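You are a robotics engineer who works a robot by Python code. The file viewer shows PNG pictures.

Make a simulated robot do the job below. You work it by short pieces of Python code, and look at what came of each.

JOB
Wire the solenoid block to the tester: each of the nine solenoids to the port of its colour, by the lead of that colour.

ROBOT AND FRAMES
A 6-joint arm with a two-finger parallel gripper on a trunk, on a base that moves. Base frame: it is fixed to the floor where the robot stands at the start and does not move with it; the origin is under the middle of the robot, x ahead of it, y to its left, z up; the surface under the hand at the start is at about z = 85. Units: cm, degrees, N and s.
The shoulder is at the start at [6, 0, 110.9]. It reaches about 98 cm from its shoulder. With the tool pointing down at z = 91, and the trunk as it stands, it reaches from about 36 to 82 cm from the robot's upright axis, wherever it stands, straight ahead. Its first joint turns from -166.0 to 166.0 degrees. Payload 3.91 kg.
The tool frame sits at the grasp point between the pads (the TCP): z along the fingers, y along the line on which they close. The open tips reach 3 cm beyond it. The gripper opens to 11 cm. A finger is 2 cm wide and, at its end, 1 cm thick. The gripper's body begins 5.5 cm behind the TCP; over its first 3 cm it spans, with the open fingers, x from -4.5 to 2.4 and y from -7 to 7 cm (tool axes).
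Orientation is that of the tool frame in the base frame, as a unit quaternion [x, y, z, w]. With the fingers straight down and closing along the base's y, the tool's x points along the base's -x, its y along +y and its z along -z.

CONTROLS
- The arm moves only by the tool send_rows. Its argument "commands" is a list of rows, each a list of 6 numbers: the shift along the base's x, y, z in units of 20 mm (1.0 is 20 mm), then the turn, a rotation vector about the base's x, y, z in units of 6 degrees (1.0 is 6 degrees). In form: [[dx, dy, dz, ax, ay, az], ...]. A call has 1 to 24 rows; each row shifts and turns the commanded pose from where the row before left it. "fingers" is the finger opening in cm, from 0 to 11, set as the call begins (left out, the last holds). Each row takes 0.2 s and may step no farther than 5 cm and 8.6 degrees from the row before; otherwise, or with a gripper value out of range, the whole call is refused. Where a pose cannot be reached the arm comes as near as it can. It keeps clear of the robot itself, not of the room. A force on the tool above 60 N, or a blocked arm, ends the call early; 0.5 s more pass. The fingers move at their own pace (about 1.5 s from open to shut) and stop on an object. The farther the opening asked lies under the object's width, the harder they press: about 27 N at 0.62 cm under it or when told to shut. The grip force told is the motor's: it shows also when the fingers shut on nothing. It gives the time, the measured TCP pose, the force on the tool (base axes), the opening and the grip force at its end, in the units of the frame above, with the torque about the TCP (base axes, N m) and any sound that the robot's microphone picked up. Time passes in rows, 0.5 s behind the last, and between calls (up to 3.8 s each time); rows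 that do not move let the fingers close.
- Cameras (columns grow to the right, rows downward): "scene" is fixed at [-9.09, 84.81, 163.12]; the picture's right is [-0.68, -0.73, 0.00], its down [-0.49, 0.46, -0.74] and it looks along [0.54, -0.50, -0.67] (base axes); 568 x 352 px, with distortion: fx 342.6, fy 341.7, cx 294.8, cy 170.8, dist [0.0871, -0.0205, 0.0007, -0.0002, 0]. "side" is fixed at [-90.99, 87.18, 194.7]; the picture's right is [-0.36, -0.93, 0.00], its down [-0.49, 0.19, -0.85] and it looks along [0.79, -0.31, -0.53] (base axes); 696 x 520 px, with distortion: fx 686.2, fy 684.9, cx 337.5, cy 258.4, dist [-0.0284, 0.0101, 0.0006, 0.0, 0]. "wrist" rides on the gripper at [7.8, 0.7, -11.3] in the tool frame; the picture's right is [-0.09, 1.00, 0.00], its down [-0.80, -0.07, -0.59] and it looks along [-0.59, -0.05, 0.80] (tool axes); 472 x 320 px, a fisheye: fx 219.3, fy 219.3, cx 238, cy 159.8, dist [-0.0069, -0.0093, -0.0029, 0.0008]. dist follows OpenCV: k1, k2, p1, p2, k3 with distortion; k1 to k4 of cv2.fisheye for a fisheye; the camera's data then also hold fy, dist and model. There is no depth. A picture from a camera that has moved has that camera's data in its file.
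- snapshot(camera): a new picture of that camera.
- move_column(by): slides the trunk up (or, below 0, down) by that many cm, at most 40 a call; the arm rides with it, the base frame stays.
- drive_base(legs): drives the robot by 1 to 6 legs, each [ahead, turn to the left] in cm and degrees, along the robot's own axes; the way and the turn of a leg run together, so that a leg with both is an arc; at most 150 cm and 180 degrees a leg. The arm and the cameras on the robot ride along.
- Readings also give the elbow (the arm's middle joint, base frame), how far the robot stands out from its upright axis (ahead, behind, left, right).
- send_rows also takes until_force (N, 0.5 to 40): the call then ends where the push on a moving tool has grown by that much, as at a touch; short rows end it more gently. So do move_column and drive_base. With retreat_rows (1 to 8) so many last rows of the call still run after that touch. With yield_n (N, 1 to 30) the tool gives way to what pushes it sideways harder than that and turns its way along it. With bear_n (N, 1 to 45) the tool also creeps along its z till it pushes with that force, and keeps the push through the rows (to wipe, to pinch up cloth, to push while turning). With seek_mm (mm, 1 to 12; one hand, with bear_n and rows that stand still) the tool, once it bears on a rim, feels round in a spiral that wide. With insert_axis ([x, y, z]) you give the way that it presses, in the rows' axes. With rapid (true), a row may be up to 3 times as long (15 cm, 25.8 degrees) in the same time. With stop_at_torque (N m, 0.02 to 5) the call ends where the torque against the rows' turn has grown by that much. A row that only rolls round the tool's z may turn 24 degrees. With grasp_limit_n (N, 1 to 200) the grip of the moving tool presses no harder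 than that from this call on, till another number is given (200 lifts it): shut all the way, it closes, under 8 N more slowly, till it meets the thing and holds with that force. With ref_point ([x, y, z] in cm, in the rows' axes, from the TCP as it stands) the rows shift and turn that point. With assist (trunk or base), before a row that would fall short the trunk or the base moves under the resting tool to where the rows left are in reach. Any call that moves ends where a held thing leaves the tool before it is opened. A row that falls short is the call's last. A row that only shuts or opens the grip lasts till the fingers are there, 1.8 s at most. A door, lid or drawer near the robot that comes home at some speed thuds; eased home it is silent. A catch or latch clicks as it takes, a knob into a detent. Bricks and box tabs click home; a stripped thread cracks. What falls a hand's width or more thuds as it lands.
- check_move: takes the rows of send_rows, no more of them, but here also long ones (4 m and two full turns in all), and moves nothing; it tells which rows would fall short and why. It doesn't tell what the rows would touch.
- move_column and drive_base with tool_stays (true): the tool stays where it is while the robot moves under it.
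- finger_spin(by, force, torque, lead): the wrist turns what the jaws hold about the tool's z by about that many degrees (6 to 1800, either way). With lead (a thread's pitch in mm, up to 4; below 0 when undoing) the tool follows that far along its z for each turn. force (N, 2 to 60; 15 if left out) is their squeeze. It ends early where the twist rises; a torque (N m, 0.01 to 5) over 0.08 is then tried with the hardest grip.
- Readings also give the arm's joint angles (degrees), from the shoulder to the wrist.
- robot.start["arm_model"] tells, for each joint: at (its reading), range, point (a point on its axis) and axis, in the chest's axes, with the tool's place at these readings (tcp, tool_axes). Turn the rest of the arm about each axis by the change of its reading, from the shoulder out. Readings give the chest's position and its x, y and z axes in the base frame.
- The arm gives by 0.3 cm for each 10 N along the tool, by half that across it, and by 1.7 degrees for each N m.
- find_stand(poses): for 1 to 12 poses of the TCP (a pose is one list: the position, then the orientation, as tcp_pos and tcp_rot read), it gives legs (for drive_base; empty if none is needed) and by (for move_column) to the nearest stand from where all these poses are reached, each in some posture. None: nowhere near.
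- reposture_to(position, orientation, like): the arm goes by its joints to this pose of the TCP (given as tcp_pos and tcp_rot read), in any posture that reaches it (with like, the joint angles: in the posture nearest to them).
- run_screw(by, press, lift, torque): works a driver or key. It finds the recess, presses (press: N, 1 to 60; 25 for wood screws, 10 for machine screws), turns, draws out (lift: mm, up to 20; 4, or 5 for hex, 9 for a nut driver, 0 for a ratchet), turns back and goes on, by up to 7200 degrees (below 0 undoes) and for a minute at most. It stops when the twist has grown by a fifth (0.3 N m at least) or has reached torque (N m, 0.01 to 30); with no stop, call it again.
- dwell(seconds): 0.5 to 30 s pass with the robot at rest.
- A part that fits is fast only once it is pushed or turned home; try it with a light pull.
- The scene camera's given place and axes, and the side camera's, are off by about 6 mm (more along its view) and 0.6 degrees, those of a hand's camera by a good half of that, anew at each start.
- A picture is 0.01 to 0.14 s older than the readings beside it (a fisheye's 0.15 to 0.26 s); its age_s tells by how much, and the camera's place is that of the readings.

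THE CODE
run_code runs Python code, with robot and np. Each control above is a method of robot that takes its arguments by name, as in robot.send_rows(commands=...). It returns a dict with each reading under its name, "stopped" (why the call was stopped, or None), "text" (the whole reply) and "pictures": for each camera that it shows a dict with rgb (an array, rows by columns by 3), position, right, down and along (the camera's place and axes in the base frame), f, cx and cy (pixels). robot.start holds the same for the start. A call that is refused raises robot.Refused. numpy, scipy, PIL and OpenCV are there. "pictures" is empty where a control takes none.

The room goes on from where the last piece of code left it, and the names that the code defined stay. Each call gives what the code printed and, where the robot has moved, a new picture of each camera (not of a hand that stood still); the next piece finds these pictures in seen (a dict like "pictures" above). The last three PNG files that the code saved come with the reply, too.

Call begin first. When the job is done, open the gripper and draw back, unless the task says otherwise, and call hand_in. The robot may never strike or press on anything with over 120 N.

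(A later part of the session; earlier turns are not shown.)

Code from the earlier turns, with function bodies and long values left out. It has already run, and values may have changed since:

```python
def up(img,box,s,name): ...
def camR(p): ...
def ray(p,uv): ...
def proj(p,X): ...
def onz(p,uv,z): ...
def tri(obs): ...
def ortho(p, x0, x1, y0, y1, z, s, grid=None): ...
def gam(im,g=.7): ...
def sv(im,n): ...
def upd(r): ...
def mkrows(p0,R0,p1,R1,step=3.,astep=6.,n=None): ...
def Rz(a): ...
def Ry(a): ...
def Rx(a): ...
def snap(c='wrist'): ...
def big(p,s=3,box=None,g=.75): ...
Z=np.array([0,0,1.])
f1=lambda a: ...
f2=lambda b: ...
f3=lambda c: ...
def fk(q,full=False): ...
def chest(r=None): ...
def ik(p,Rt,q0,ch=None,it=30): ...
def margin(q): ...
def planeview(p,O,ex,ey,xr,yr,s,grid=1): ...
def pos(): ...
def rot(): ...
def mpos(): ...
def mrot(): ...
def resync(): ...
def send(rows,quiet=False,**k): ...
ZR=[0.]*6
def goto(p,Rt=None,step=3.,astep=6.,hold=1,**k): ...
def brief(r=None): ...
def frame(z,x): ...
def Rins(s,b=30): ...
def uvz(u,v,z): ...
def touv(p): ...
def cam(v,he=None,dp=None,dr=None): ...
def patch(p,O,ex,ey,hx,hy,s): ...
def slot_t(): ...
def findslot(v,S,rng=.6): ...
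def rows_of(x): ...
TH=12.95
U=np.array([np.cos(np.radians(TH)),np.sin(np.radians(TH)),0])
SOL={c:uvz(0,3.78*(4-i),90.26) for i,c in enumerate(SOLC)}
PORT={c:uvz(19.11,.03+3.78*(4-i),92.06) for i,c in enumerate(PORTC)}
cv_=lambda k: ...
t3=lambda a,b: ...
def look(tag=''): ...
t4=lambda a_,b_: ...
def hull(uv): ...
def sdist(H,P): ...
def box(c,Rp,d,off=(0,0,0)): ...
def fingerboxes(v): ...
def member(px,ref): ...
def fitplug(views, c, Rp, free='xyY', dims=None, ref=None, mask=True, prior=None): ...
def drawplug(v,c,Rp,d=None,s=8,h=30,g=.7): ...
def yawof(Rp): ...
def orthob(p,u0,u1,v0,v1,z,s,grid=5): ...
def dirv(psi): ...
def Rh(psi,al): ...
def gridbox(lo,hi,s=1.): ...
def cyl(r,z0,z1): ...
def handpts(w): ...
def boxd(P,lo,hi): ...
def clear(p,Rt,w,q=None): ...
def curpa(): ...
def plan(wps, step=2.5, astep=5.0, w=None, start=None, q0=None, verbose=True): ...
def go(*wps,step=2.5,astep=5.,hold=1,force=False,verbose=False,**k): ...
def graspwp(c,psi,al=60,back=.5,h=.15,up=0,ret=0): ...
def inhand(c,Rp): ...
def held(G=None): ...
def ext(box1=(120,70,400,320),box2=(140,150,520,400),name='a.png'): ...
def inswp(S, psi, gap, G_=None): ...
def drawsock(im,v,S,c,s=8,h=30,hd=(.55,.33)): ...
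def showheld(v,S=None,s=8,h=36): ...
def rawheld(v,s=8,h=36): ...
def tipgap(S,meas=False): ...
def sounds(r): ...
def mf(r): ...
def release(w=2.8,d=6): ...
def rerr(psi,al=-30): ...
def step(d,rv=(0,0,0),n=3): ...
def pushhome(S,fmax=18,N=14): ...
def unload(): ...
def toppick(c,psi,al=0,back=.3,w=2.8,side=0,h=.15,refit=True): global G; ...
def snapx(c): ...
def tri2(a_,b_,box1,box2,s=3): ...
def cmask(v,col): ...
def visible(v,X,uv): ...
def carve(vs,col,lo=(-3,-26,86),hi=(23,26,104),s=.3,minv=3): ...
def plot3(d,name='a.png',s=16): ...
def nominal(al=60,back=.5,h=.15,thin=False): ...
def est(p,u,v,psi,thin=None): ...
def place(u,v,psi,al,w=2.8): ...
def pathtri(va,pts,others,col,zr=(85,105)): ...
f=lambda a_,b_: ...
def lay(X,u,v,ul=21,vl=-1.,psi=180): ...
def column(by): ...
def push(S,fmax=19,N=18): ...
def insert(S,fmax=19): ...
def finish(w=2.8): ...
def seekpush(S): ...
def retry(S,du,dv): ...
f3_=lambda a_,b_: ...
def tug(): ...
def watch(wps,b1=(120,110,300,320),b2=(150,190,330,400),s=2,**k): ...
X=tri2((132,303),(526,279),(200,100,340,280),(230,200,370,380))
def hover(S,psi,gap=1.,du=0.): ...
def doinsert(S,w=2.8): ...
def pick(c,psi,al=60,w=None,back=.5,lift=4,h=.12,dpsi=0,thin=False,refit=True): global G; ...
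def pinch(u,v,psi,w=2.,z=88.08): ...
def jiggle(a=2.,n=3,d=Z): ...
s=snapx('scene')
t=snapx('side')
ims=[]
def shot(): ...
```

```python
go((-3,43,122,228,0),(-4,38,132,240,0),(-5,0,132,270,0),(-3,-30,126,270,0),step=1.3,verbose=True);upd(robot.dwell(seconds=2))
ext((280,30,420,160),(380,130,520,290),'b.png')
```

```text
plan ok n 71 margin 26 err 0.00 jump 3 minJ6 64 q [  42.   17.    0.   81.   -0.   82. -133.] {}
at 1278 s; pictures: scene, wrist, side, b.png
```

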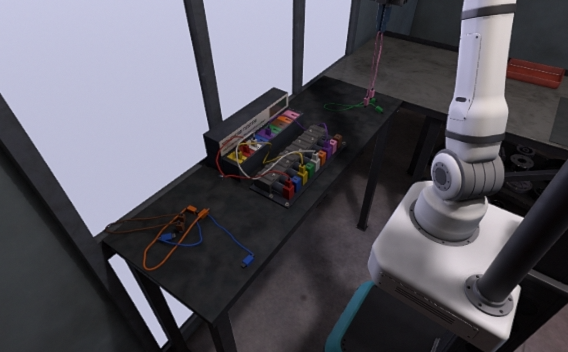

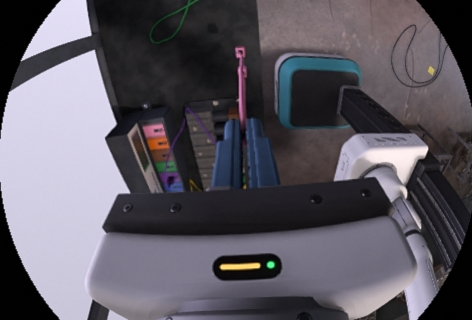

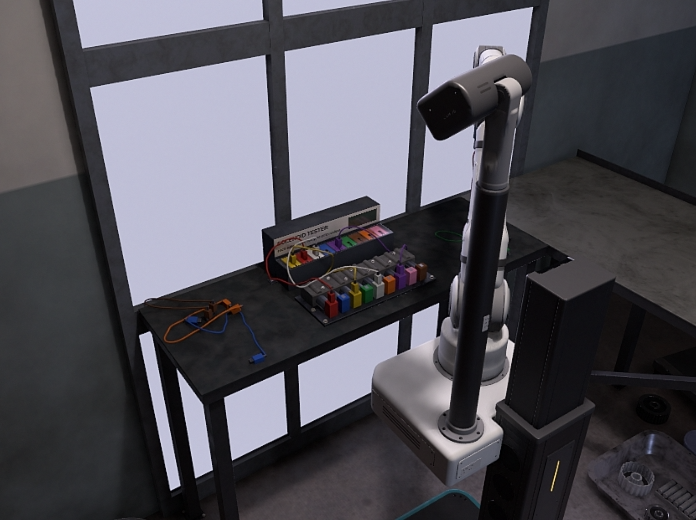

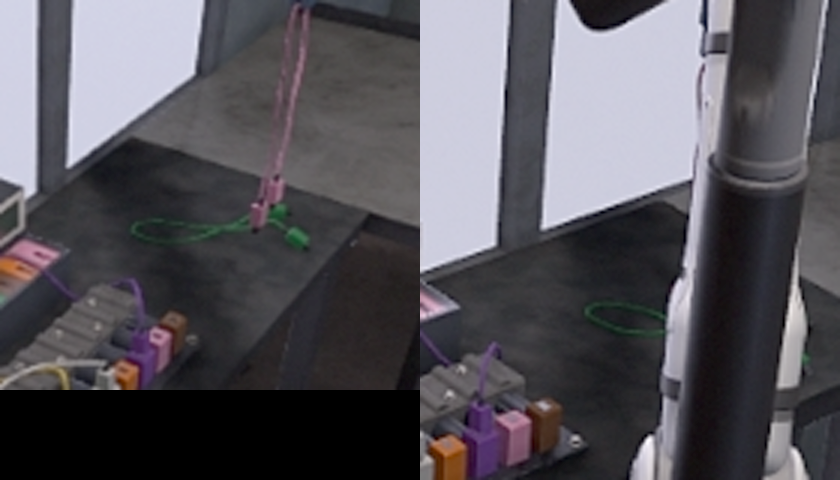

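```python
def layU(u,v,psi=270):
    go((u,v,115,psi,0),(u+6,v,111.5,psi,0),(u+13,v,105,psi,0),(u+19,v,96,psi,0),(u+21.5,v,89.5,psi,0),step=.8,verbose=True)
    go((u+21.5,v,88.3,psi,0),step=.3,until_force=3)
    send([ZR]*3,fingers=1.6,grasp_limit_n=200);goto(pos()+9*Z,step=1.2)
layU(-3,-30.5)
go((12,-31,104,220,0),(4,-31,100,180,0),fingers=11);p=look();sv(orthob(p,-8,22,-48,-14,85.6,22),'a.png')
```

```text
plan ok n 58 margin 35 err 0.01 jump 1 minJ6 57 q [  30.   62.    0.   61.   -0.   57. -121.] {}
at 1299 s; pictures: scene, wrist, side, a.png
```

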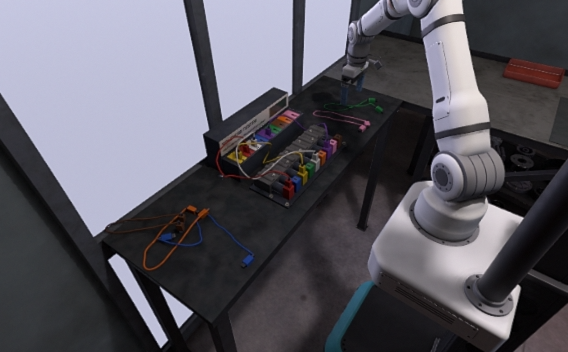

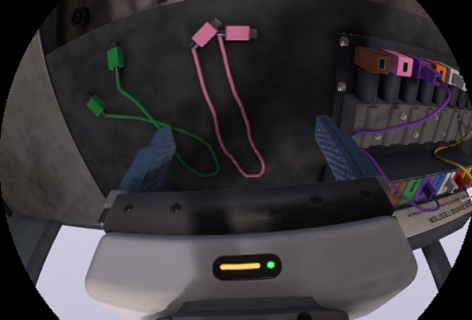

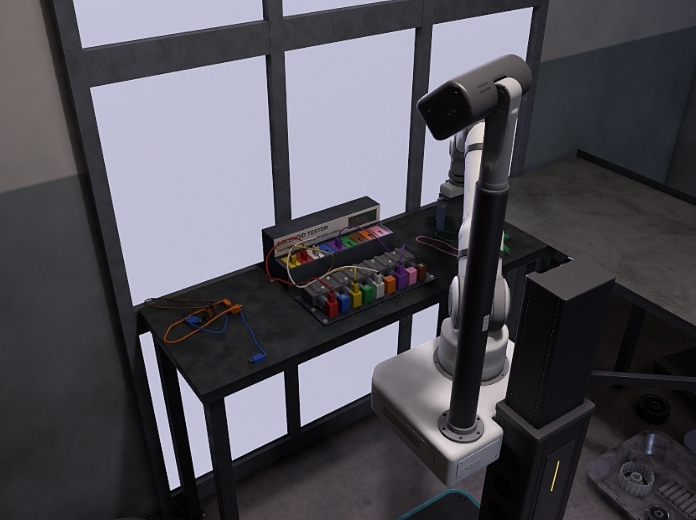

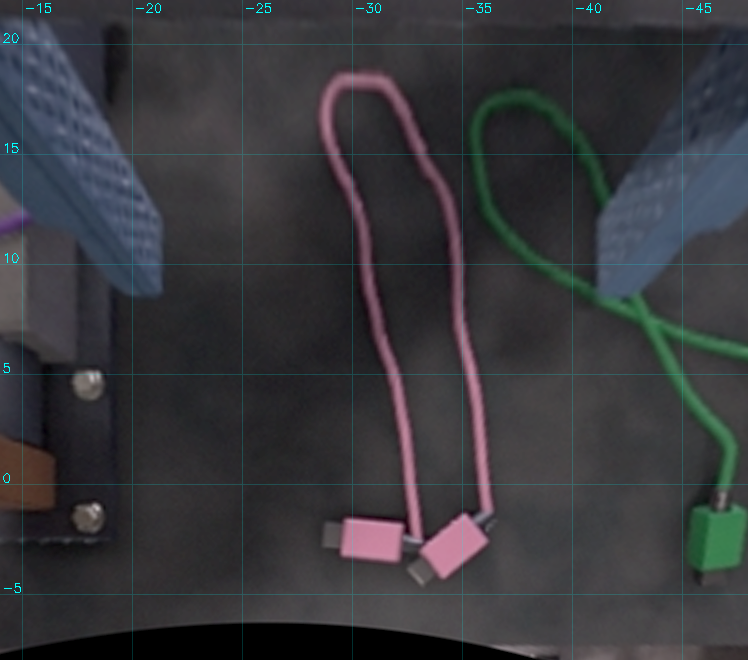

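```python
cA,psi,th=est(p,-2.5,-31,88)
go((0,-33,100,psi,25),graspwp(cA,psi,60,up=7),fingers=4.2,verbose=True)
pick(cA,psi,60,thin=th,w=2.6)
S=PORT['pink']
r=go((2,-30,100,90,30),(10,-25,106,90,0),(16,-18,108,90,-30),step=1.2,until_force=3,verbose=True)
if not r['stopped']: p=hover(S,90,du=.5);brief()
ext((240,50,400,170),(320,170,500,300))
```

```text
plug flat [ -2.61 -30.9   85.62] 86.1 0.372
plug thin [ -2.54 -30.9   85.81] 84.5 0.476
plan ok n 27 margin 13 err 0.00 jump 5 minJ6 53 q [ 55.  63.   0.  67.  32. 102.  28.] {}
refit [-0.01  0.01  0.  ] 0.355
held w 1.48 26.6
plan ok n 27 margin 18 err 0.00 jump 5 minJ6 54 q [ 12.  34.   0.  87. -36.  56.  96.] {}
plan ok n 6 margin 57 err 0.00 jump 1 minJ6 57 q [  7.  40.   0.  83. -36.  58. 101.] {}
t 1329.7 pos [69.75, 13.14, 97.54] F [0.1, -0.6, -0.1] w 1.48 gf 27.7 J [7.1, 44.7, 0.0, 86.3, -39.1, 51.3, 107.1] stop None
   > mean force: [-0.08, 0.5, -0.31]
at 1330 s; pictures: scene, wrist, side, c.png, b.png, a.png
```

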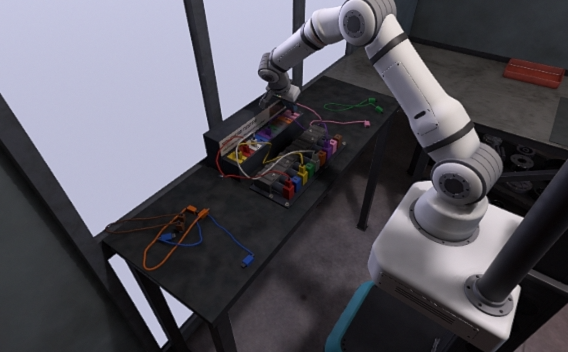

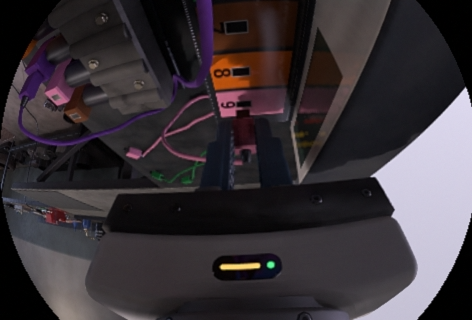

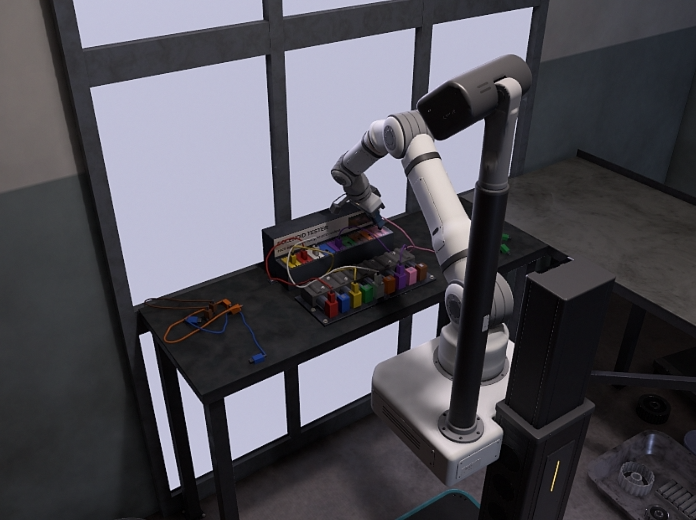

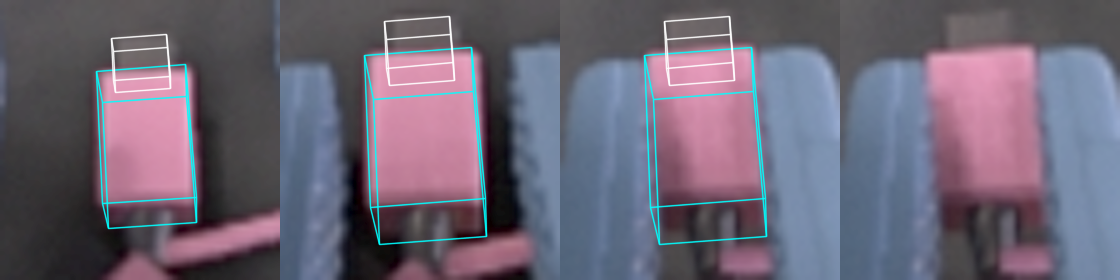

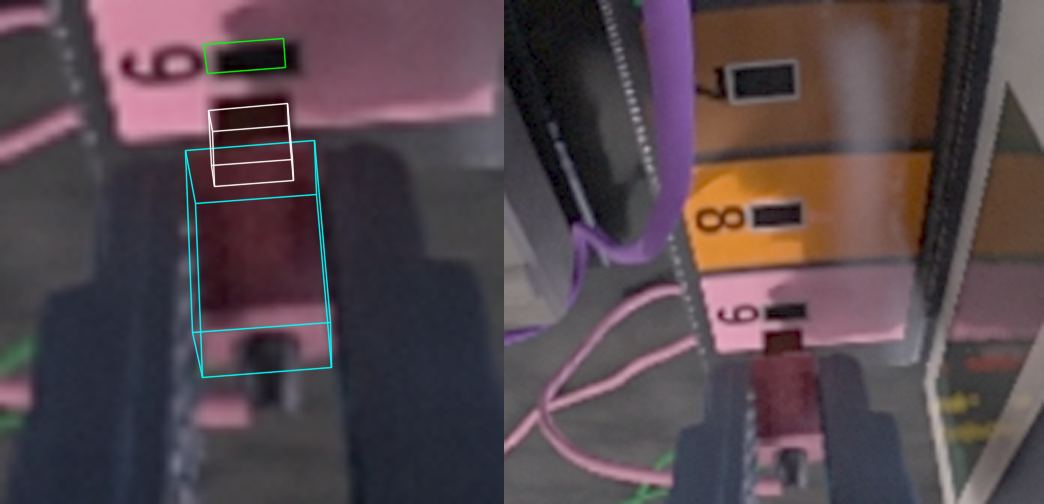

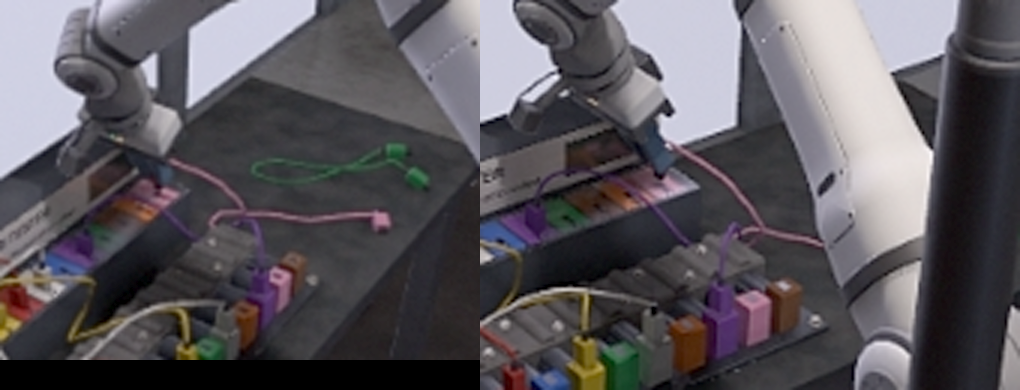

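```python
print(touv(pos()), S)
goto(pos()+.08*U)
i1=doinsert(S)
sv(i1,'a.png') if i1 is not None else None
```

```text
[ 19.11 -13.27  97.58] [70.22 11.27 92.06]
touch [ 0.2  -0.07 -0.13] [0.3, -0.5, 0.3] []
-0.12:-0,-1,3 -0.17:0,-1,4 -0.37:-0,-1,5 -0.41:1,-0,6 -0.41:1,-0,6 -0.53:0,-3,9 -0.57:-0,-1,12 -0.60:-1,-2,13 -0.91:-0,1,10 [ 0.28 -0.22 -0.91] ['heard: snap']
tug [-1.9] rise 0.00 []
at 1350 s; pictures: scene, wrist, side, a.png
```

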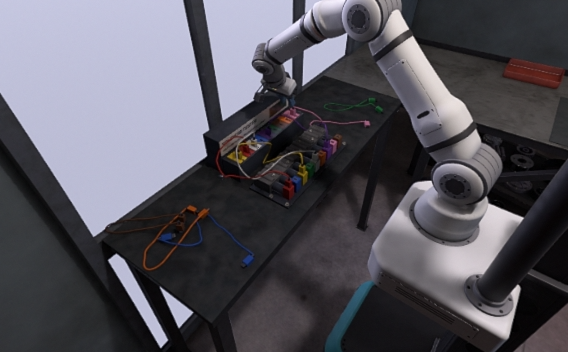

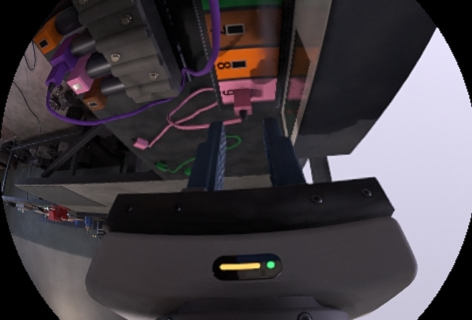

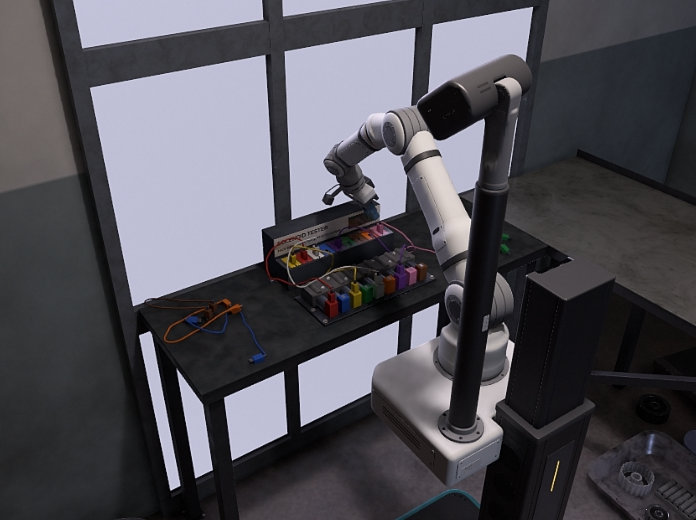

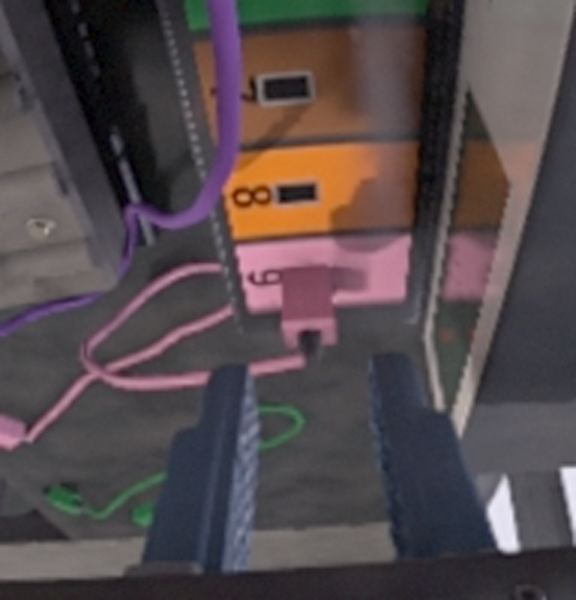

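```python
print(touv(pos()))
```

```text
[ 19.18 -10.88 101.  ]
at 1350 s; pictures: none, as the robot has not moved
```

```python
go((17,-10,112,90,30),(4,-24,113,130,10),(-5,-31,103,150,0),fingers=4.2,step=2,verbose=True,hold=2)
p=look()
sv(np.hstack([orthob(p,-10,25,-56,-12,85.8,16)]),'a.png')
```

```text
plan ok n 30 margin 30 err 0.00 jump 7 minJ6 49 q [ 44.  27.   0. 104.   0.  49. -15.] {'fing-wall': 1.2}
at 1357 s; pictures: scene, wrist, side, a.png
```

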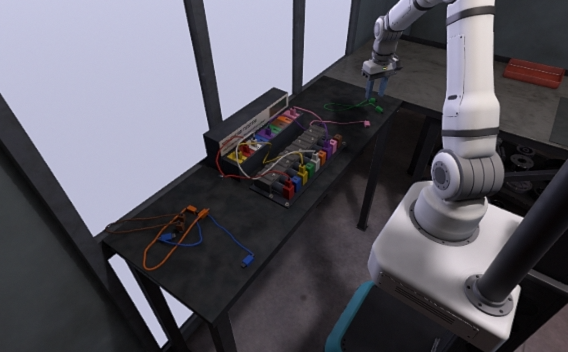

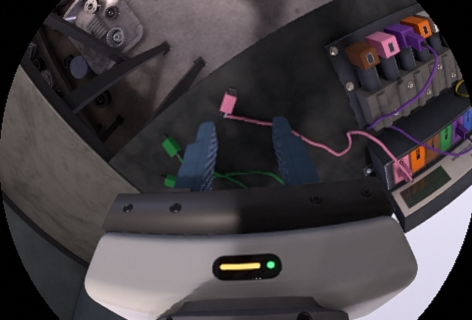

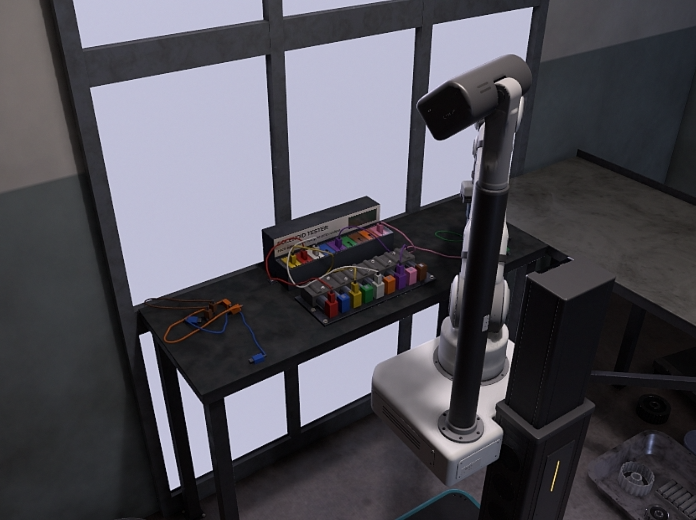

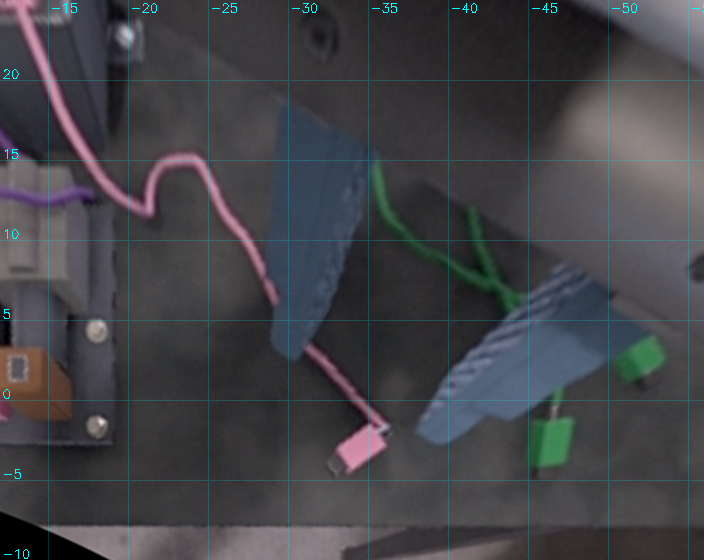

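```python
c,psi,thin=est(p,-3,-34.5,130)
sv(drawplug(p,c,Rz(TH+psi)*Rx(90*thin),s=6,h=28),'a.png')
plan([graspwp(c,psi,60,up=8),graspwp(c,psi,60,up=0)])
```

```text
plug flat [ -2.88 -34.59  85.62] 118.5 0.353
plug thin [ -2.95 -34.51  85.81] 109.6 0.416
PLAN BAD n 18 margin -12 err 0.00 jump 8 minJ6 54 q [ 49.  87.   0.  27.  12. 125.  13.] {'bump-bench': 1.5, 'fing-bench': 0.2}
at 1357 s; pictures: a.png
```

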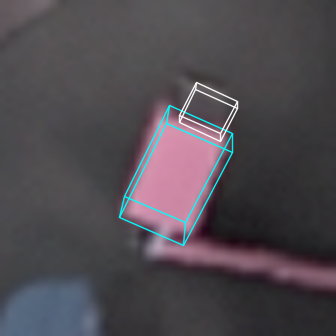

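```python
go(graspwp(c,125,20,up=4),fingers=5,hold=2,verbose=True)
p2=look()
c,psi,thin=est([p2],-2.9,-34.6,125)
sv(np.hstack([drawplug(p2,c,Rz(TH+psi)*Rx(90*thin),s=6,h=34),drawplug(p,c,Rz(TH+psi)*Rx(90*thin),s=6,h=34)]),'a.png')
for al in(45,50,55,60):
  for ps_ in (psi,psi-15,90,70):
    print(al,round(ps_),end=' ');plan([graspwp(c,ps_,al,up=6),graspwp(c,ps_,al,up=0)])
```

```text
plan ok n 7 margin 46 err 0.00 jump 4 minJ6 51 q [46. 51.  0. 79.  3. 69.  6.] {}
plug flat [ -2.75 -34.52  85.62] 129.1 0.349
plug thin [ -2.83 -34.44  85.81] 127.4 0.47
45 129 plan ok n 9 margin 9 err 0.00 jump 6 minJ6 75 q [ 46.  73.   0.  50.   3. 102.   3.] {'fing-bench': 0.2}
45 114 plan ok n 9 margin 12 err 0.00 jump 6 minJ6 75 q [49. 71.  0. 53. 11. 99. 13.] {'fing-bench': 0.2}
45 90 plan ok n 12 margin 22 err 0.00 jump 4 minJ6 73 q [54. 66.  0. 64. 23. 89. 25.] {'fing-bench': 0.2}
45 70 plan ok n 16 margin 32 err 0.00 jump 3 minJ6 71 q [58. 61.  0. 75. 34. 78. 33.] {'fing-bench': 0.2}
50 129 plan ok n 10 margin 2 err 0.00 jump 7 minJ6 75 q [ 46.  77.   0.  43.   3. 110.   3.] {'fing-bench': 0.2}
50 114 plan ok n 10 margin 5 err 0.00 jump 6 minJ6 75 q [ 50.  75.   0.  47.  12. 107.  13.] {'fing-bench': 0.2}
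50 90 plan ok n 13 margin 16 err 0.00 jump 4 minJ6 73 q [55. 70.  0. 59. 25. 95. 26.] {'fing-bench': 0.2}
50 70 plan ok n 16 margin 28 err 0.00 jump 3 minJ6 72 q [59. 64.  0. 73. 36. 83. 32.] {'fing-bench': 0.2}
55 129 PLAN BAD n 11 margin -6 err 0.00 jump 7 minJ6 75 q [ 46.  82.   0.  34.   3. 119.   4.] {'fing-bench': 0.2}
55 114 PLAN BAD n 11 margin -2 err 0.00 jump 6 minJ6 75 q [ 50.  80.   0.  39.  13. 114.  14.] {'fing-bench': 0.2}
55 90 plan ok n 13 margin 11 err 0.00 jump 5 minJ6 74 q [ 56.  73.   0.  55.  27. 101.  26.] {'fing-bench': 0.2}
55 70 plan ok n 17 margin 24 err 0.00 jump 3 minJ6 72 q [60. 67.  0. 70. 38. 88. 32.] {'fing-bench': 0.2}
60 129 PLAN BAD n 12 margin -14 err 0.01 jump 8 minJ6 75 q [ 46.  90.   0.  20.   4. 129.   4.] {'bump-bench': 1.5, 'fing-bench': 0.2}
60 114 PLAN BAD n 12 margin -9 err 0.00 jump 6 minJ6 75 q [ 50.  86.   0.  30.  15. 123.  16.] {'bump-bench': 1.5, 'fing-bench': 0.2}
60 90 plan ok n 14 margin 6 err 0.00 jump 5 minJ6 74 q [ 56.  76.   0.  50.  29. 107.  27.] {'bump-bench': 1.5, 'fing-bench': 0.2}
60 70 plan ok n 17 margin 20 err 0.00 jump 4 minJ6 72 q [60. 69.  0. 66. 40. 92. 31.] {'bump-bench': 1.5, 'fing-bench': 0.2}
at 1359 s; pictures: scene, wrist, side, a.png
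```

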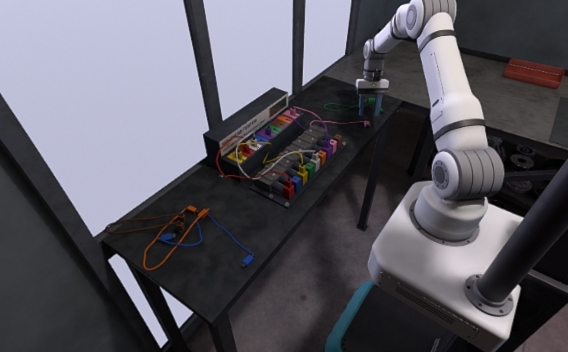

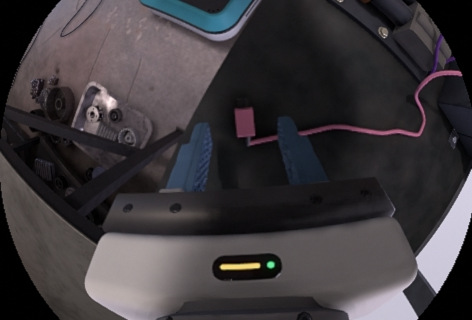

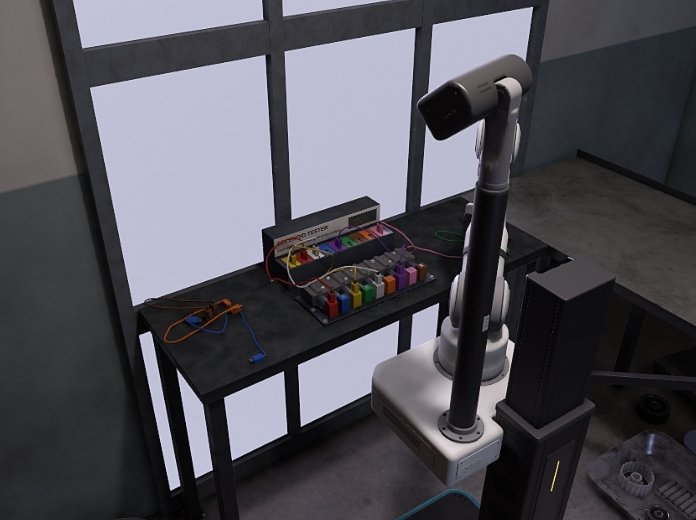

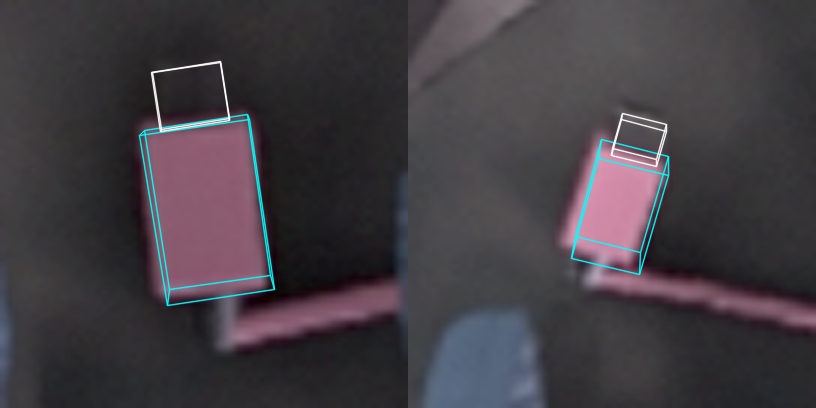

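```python
toppick(c,127,al=20)
goto(pos()+2*Z,step=1)
place(-3,-29.5,85,20)
p=look()
c,psi,thin=est(p,-3,-29.5,85)
sv(np.hstack([drawplug(p,c,Rz(TH+psi)*Rx(90*thin),s=6,h=34)]),'a.png')
```

```text
refit [-0.05 -0.06  0.  ] 0.332
t 1363.6 pos [54.02, -13.17, 88.23] F [0.8, -1.3, 0.4] w 1.51 gf 27.4 J [45.9, 55.1, 0.0, 79.7, 2.2, 65.1, 4.6] stop None
   > mean force: [0.32, 0.37, -0.13]
STOP: stopped in row 8: the force on the tool changed by as much as was asked; the commanded pose now lies on the row's line, as far along as the tool got
plug flat [ -2.93 -29.62  85.62] 94.4 0.416
plug thin [ -2.91 -29.5   85.81] 92.7 0.504
at 1372 s; pictures: scene, wrist, side, b.png, a.png
```

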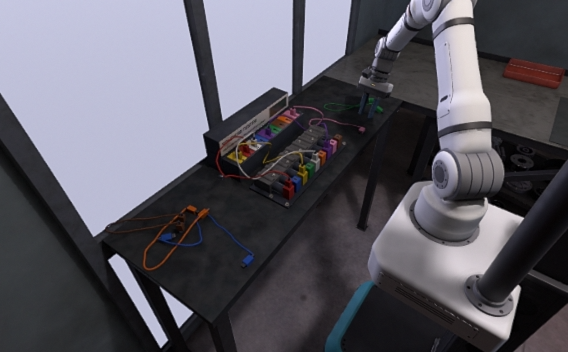

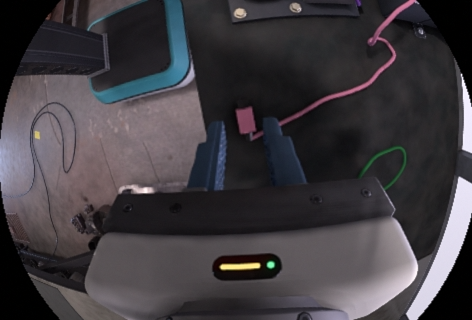

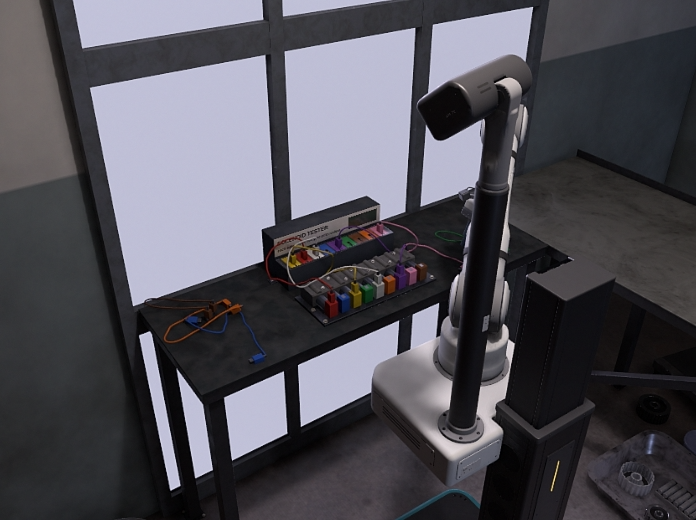

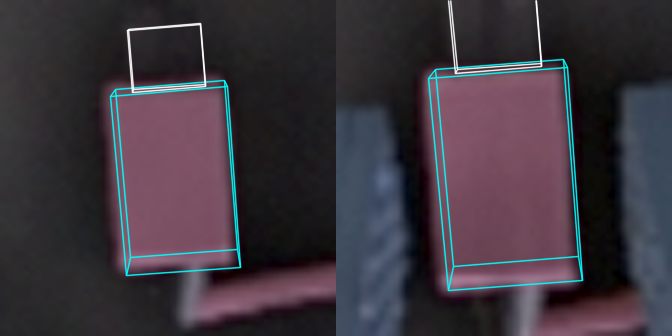

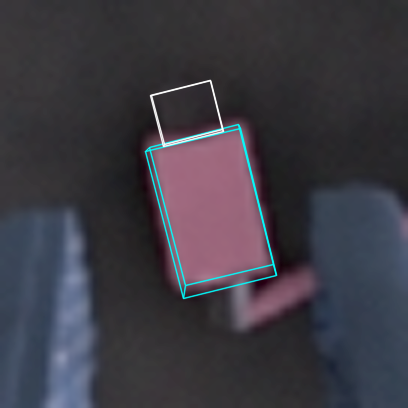

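```python
pick(c,93,60)
```

```text
refit [ 0.01 -0.07  0.  ] 0.337
held w 1.5 27.0
at 1379 s; pictures: scene, wrist, side, c.png
```

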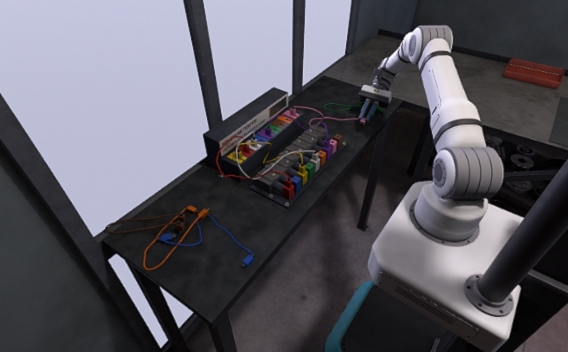

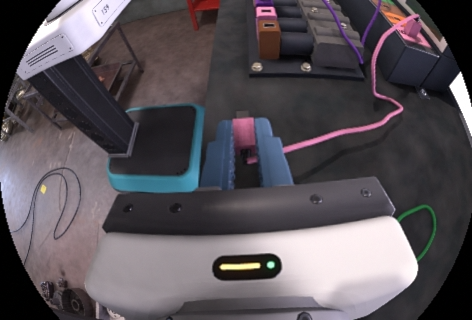

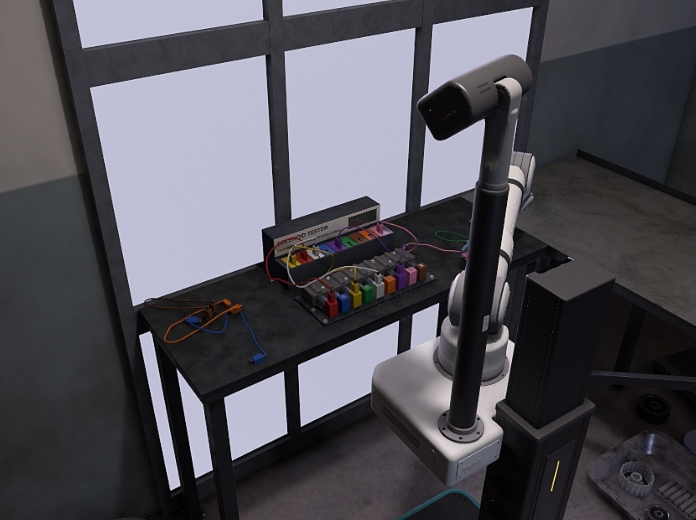

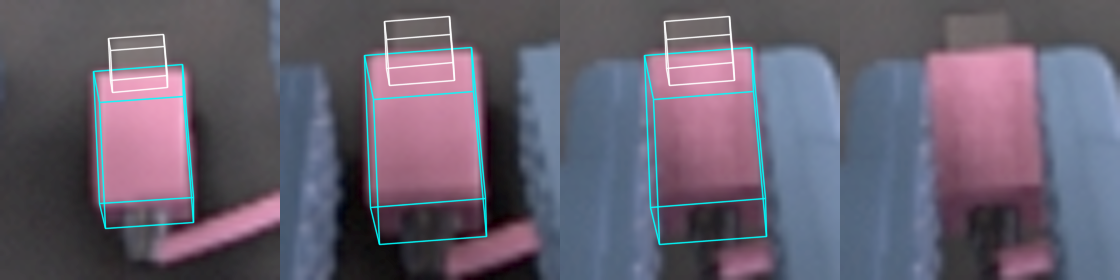

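```python
S=SOL['pink']
r=go((-2,-28,97,90,35),(-1,-22,103,90,-10),(-.5,-14,104,90,-30),step=1.2,astep=4,until_force=3,verbose=True);print(r['stopped'])
if not r['stopped']: hover(S,90)
```

```text
plan ok n 26 margin 17 err 0.00 jump 7 minJ6 38 q [ 12.  18.   0. 123. -47.  42. 113.] {}
None
plan ok n 4 margin 23 err 0.00 jump 2 minJ6 43 q [  6.  18.   0. 124. -46.  44. 118.] {}
at 1394 s; pictures: scene, wrist, side, b.png
```

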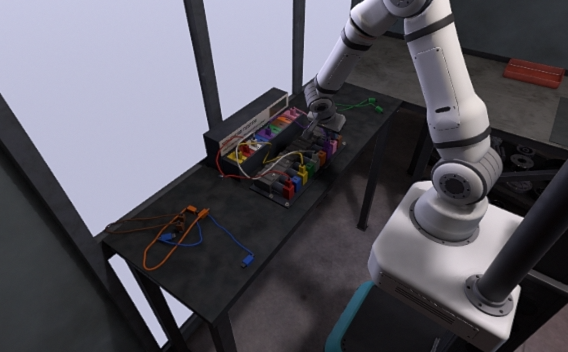

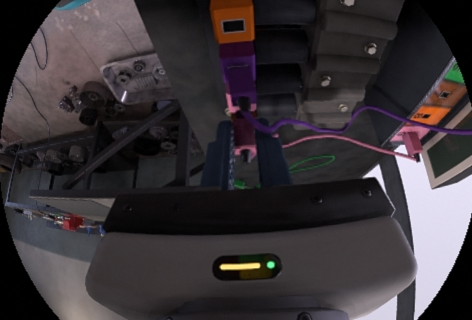

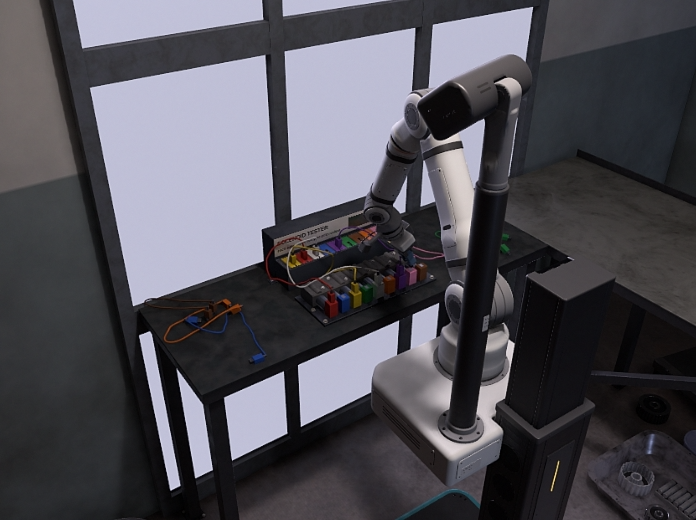

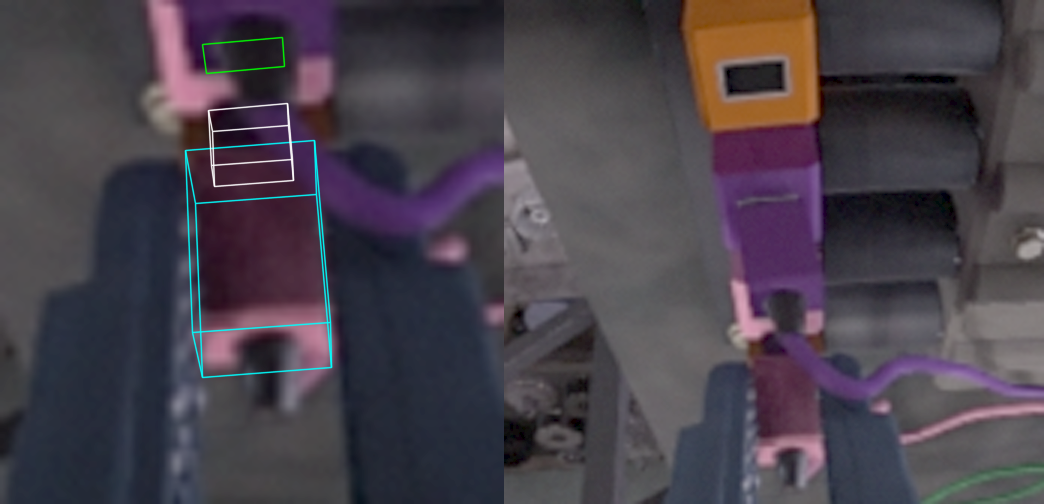

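```python
i1=doinsert(S)
sv(i1,'a.png')
```

```text
touch [ 0.01  0.02 -0.13] [0.5, -0.1, 1.2] []
-0.12:1,-2,3 -0.16:1,-0,5 -0.22:0,-1,6 -0.38:-0,-1,7 -0.41:-0,-1,8 -0.38:1,-0,10 -0.43:1,1,12 -0.49:0,0,14 -0.51:1,0,15 -0.85:0,-1,13 [ 0.05 -0.09 -0.85] ['heard: snap']
tug [0.4, -2.3] rise 0.00 []
at 1415 s; pictures: scene, wrist, side, a.png
```

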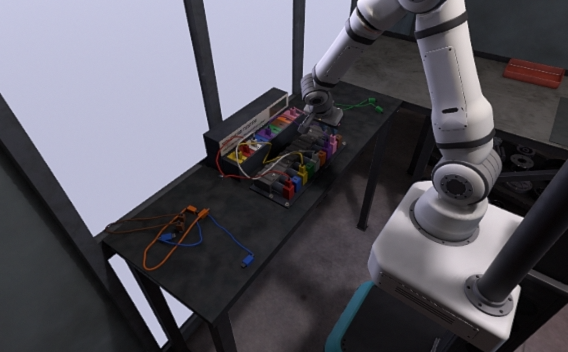

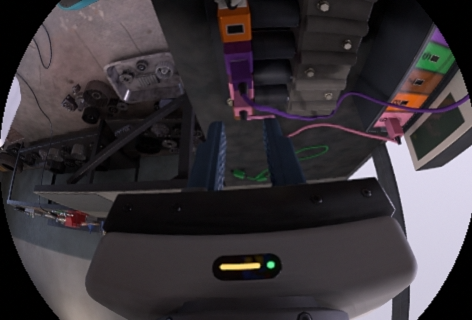

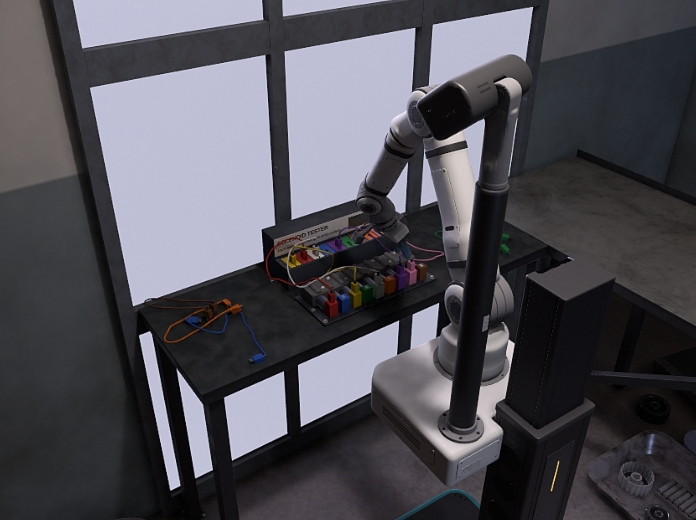

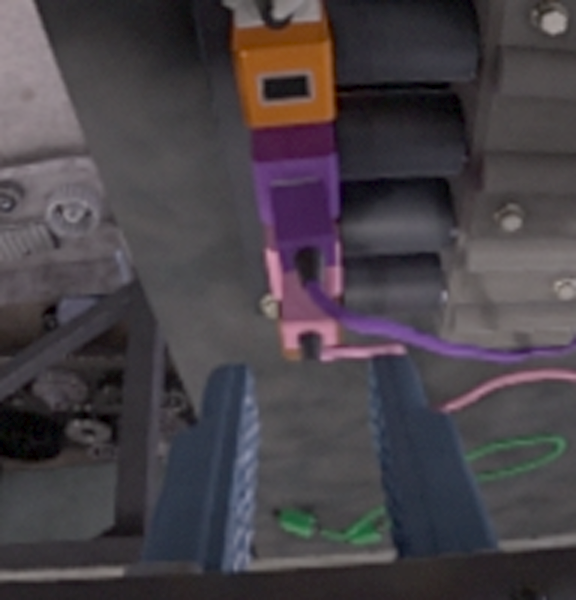

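```python
go((0,-8,110,90,-20),(8,-5,116,150,0),(10,-3,114,180,0),step=2,verbose=True,fingers=5,hold=2)
pw=look()
go((15,25,116,180,0),(22,43,106,180,0),step=2.5,verbose=True,hold=2,fingers=9)
p=look()
sv(orthob(pw,-6,24,-30,24,92,16),'b.png')
sv(orthob(p,-8,36,24,60,85.8,20),'a.png')
```

```text
plan ok n 25 margin 22 err 0.00 jump 7 minJ6 42 q [  9.  20.   0.  96.  -0.  64. -10.] {}
plan ok n 21 margin 34 err 0.00 jump 8 minJ6 64 q [-32.  59.   0.  39.   0.  81.  30.] {}
at 1425 s; pictures: scene, wrist, side, b.png, a.png
```

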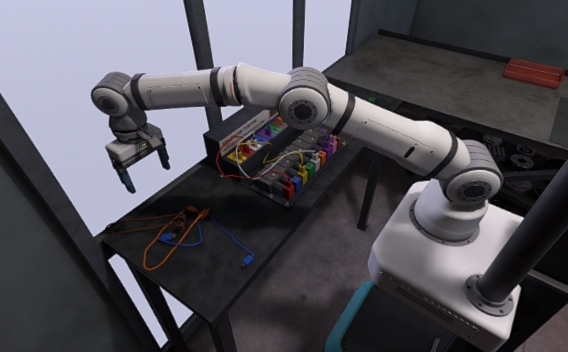

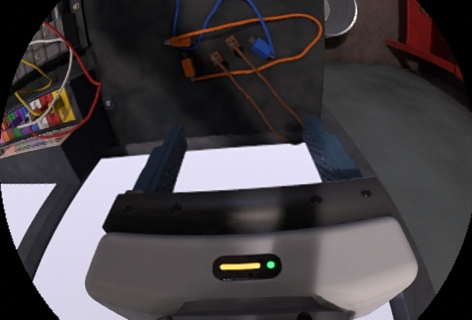

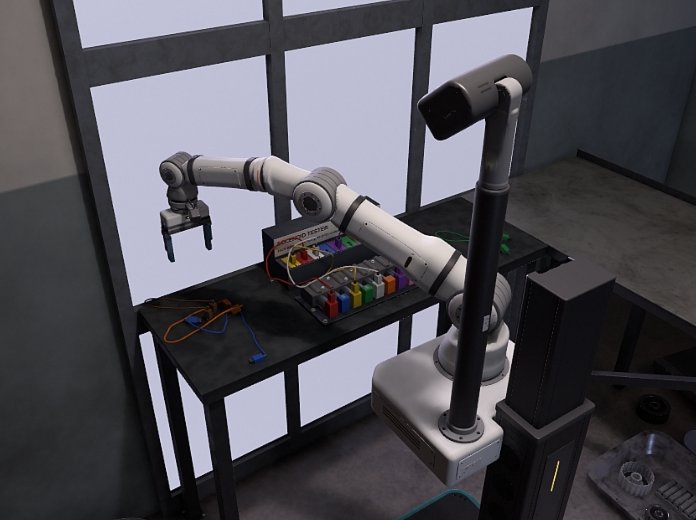

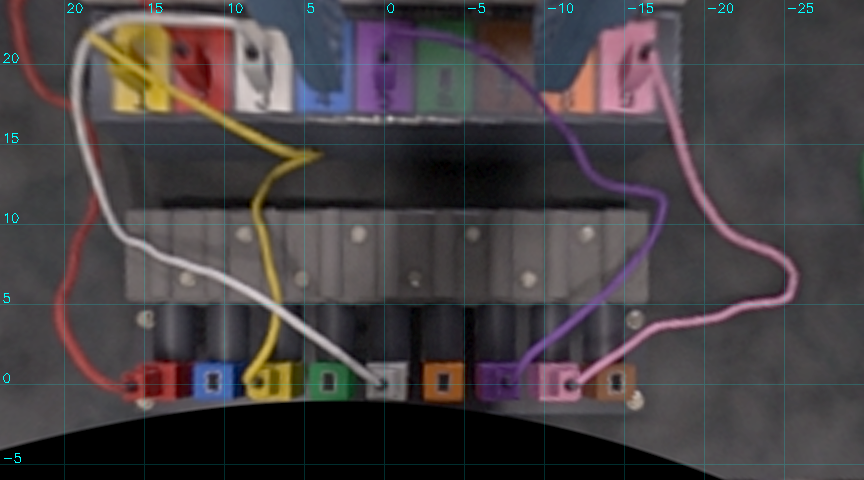

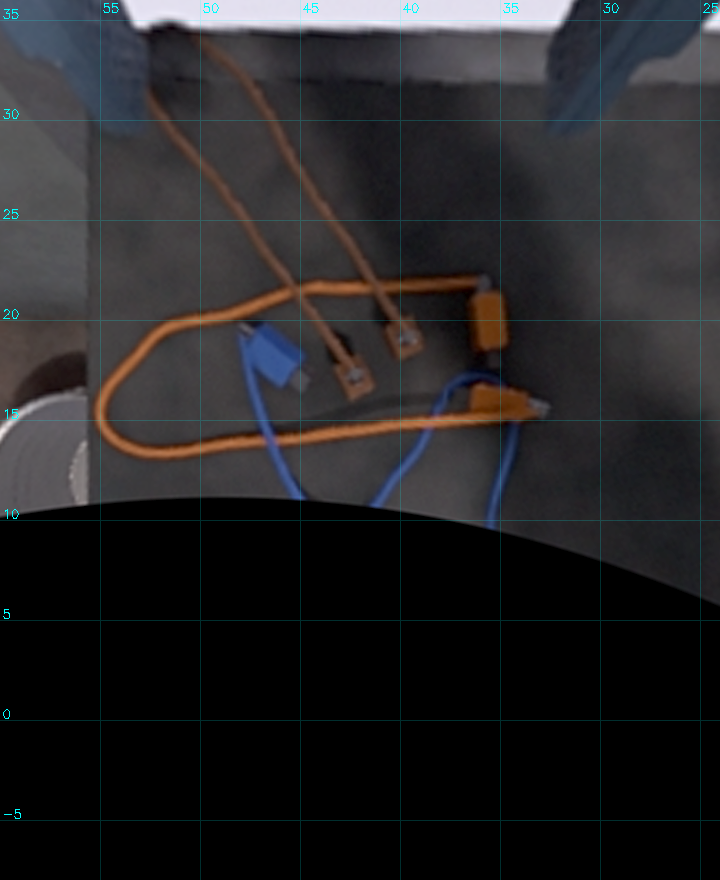

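```python
go((14,42,97,180,0),step=2,hold=2,fingers=11,verbose=True)
pa=look()
go((20,42,98,180,-25),step=2,hold=2,verbose=True)
pb=look()
sv(big(pa,3,(90,0,400,200),.6),'a.png');sv(big(pb,3,(90,0,400,200),.6),'b.png')
sv(orthob(pa,6,30,28,58,85.8,28),'c.png')
```

```text
plan ok n 7 margin 38 err 0.00 jump 8 minJ6 58 q [-34.  50.   0.  73.  -0.  58.  33.] {}
plan ok n 5 margin 62 err 0.00 jump 7 minJ6 35 q [-36.  47.   0.  79. -25.  35.  52.] {}
at 1429 s; pictures: scene, wrist, side, a.png, b.png, c.png
```

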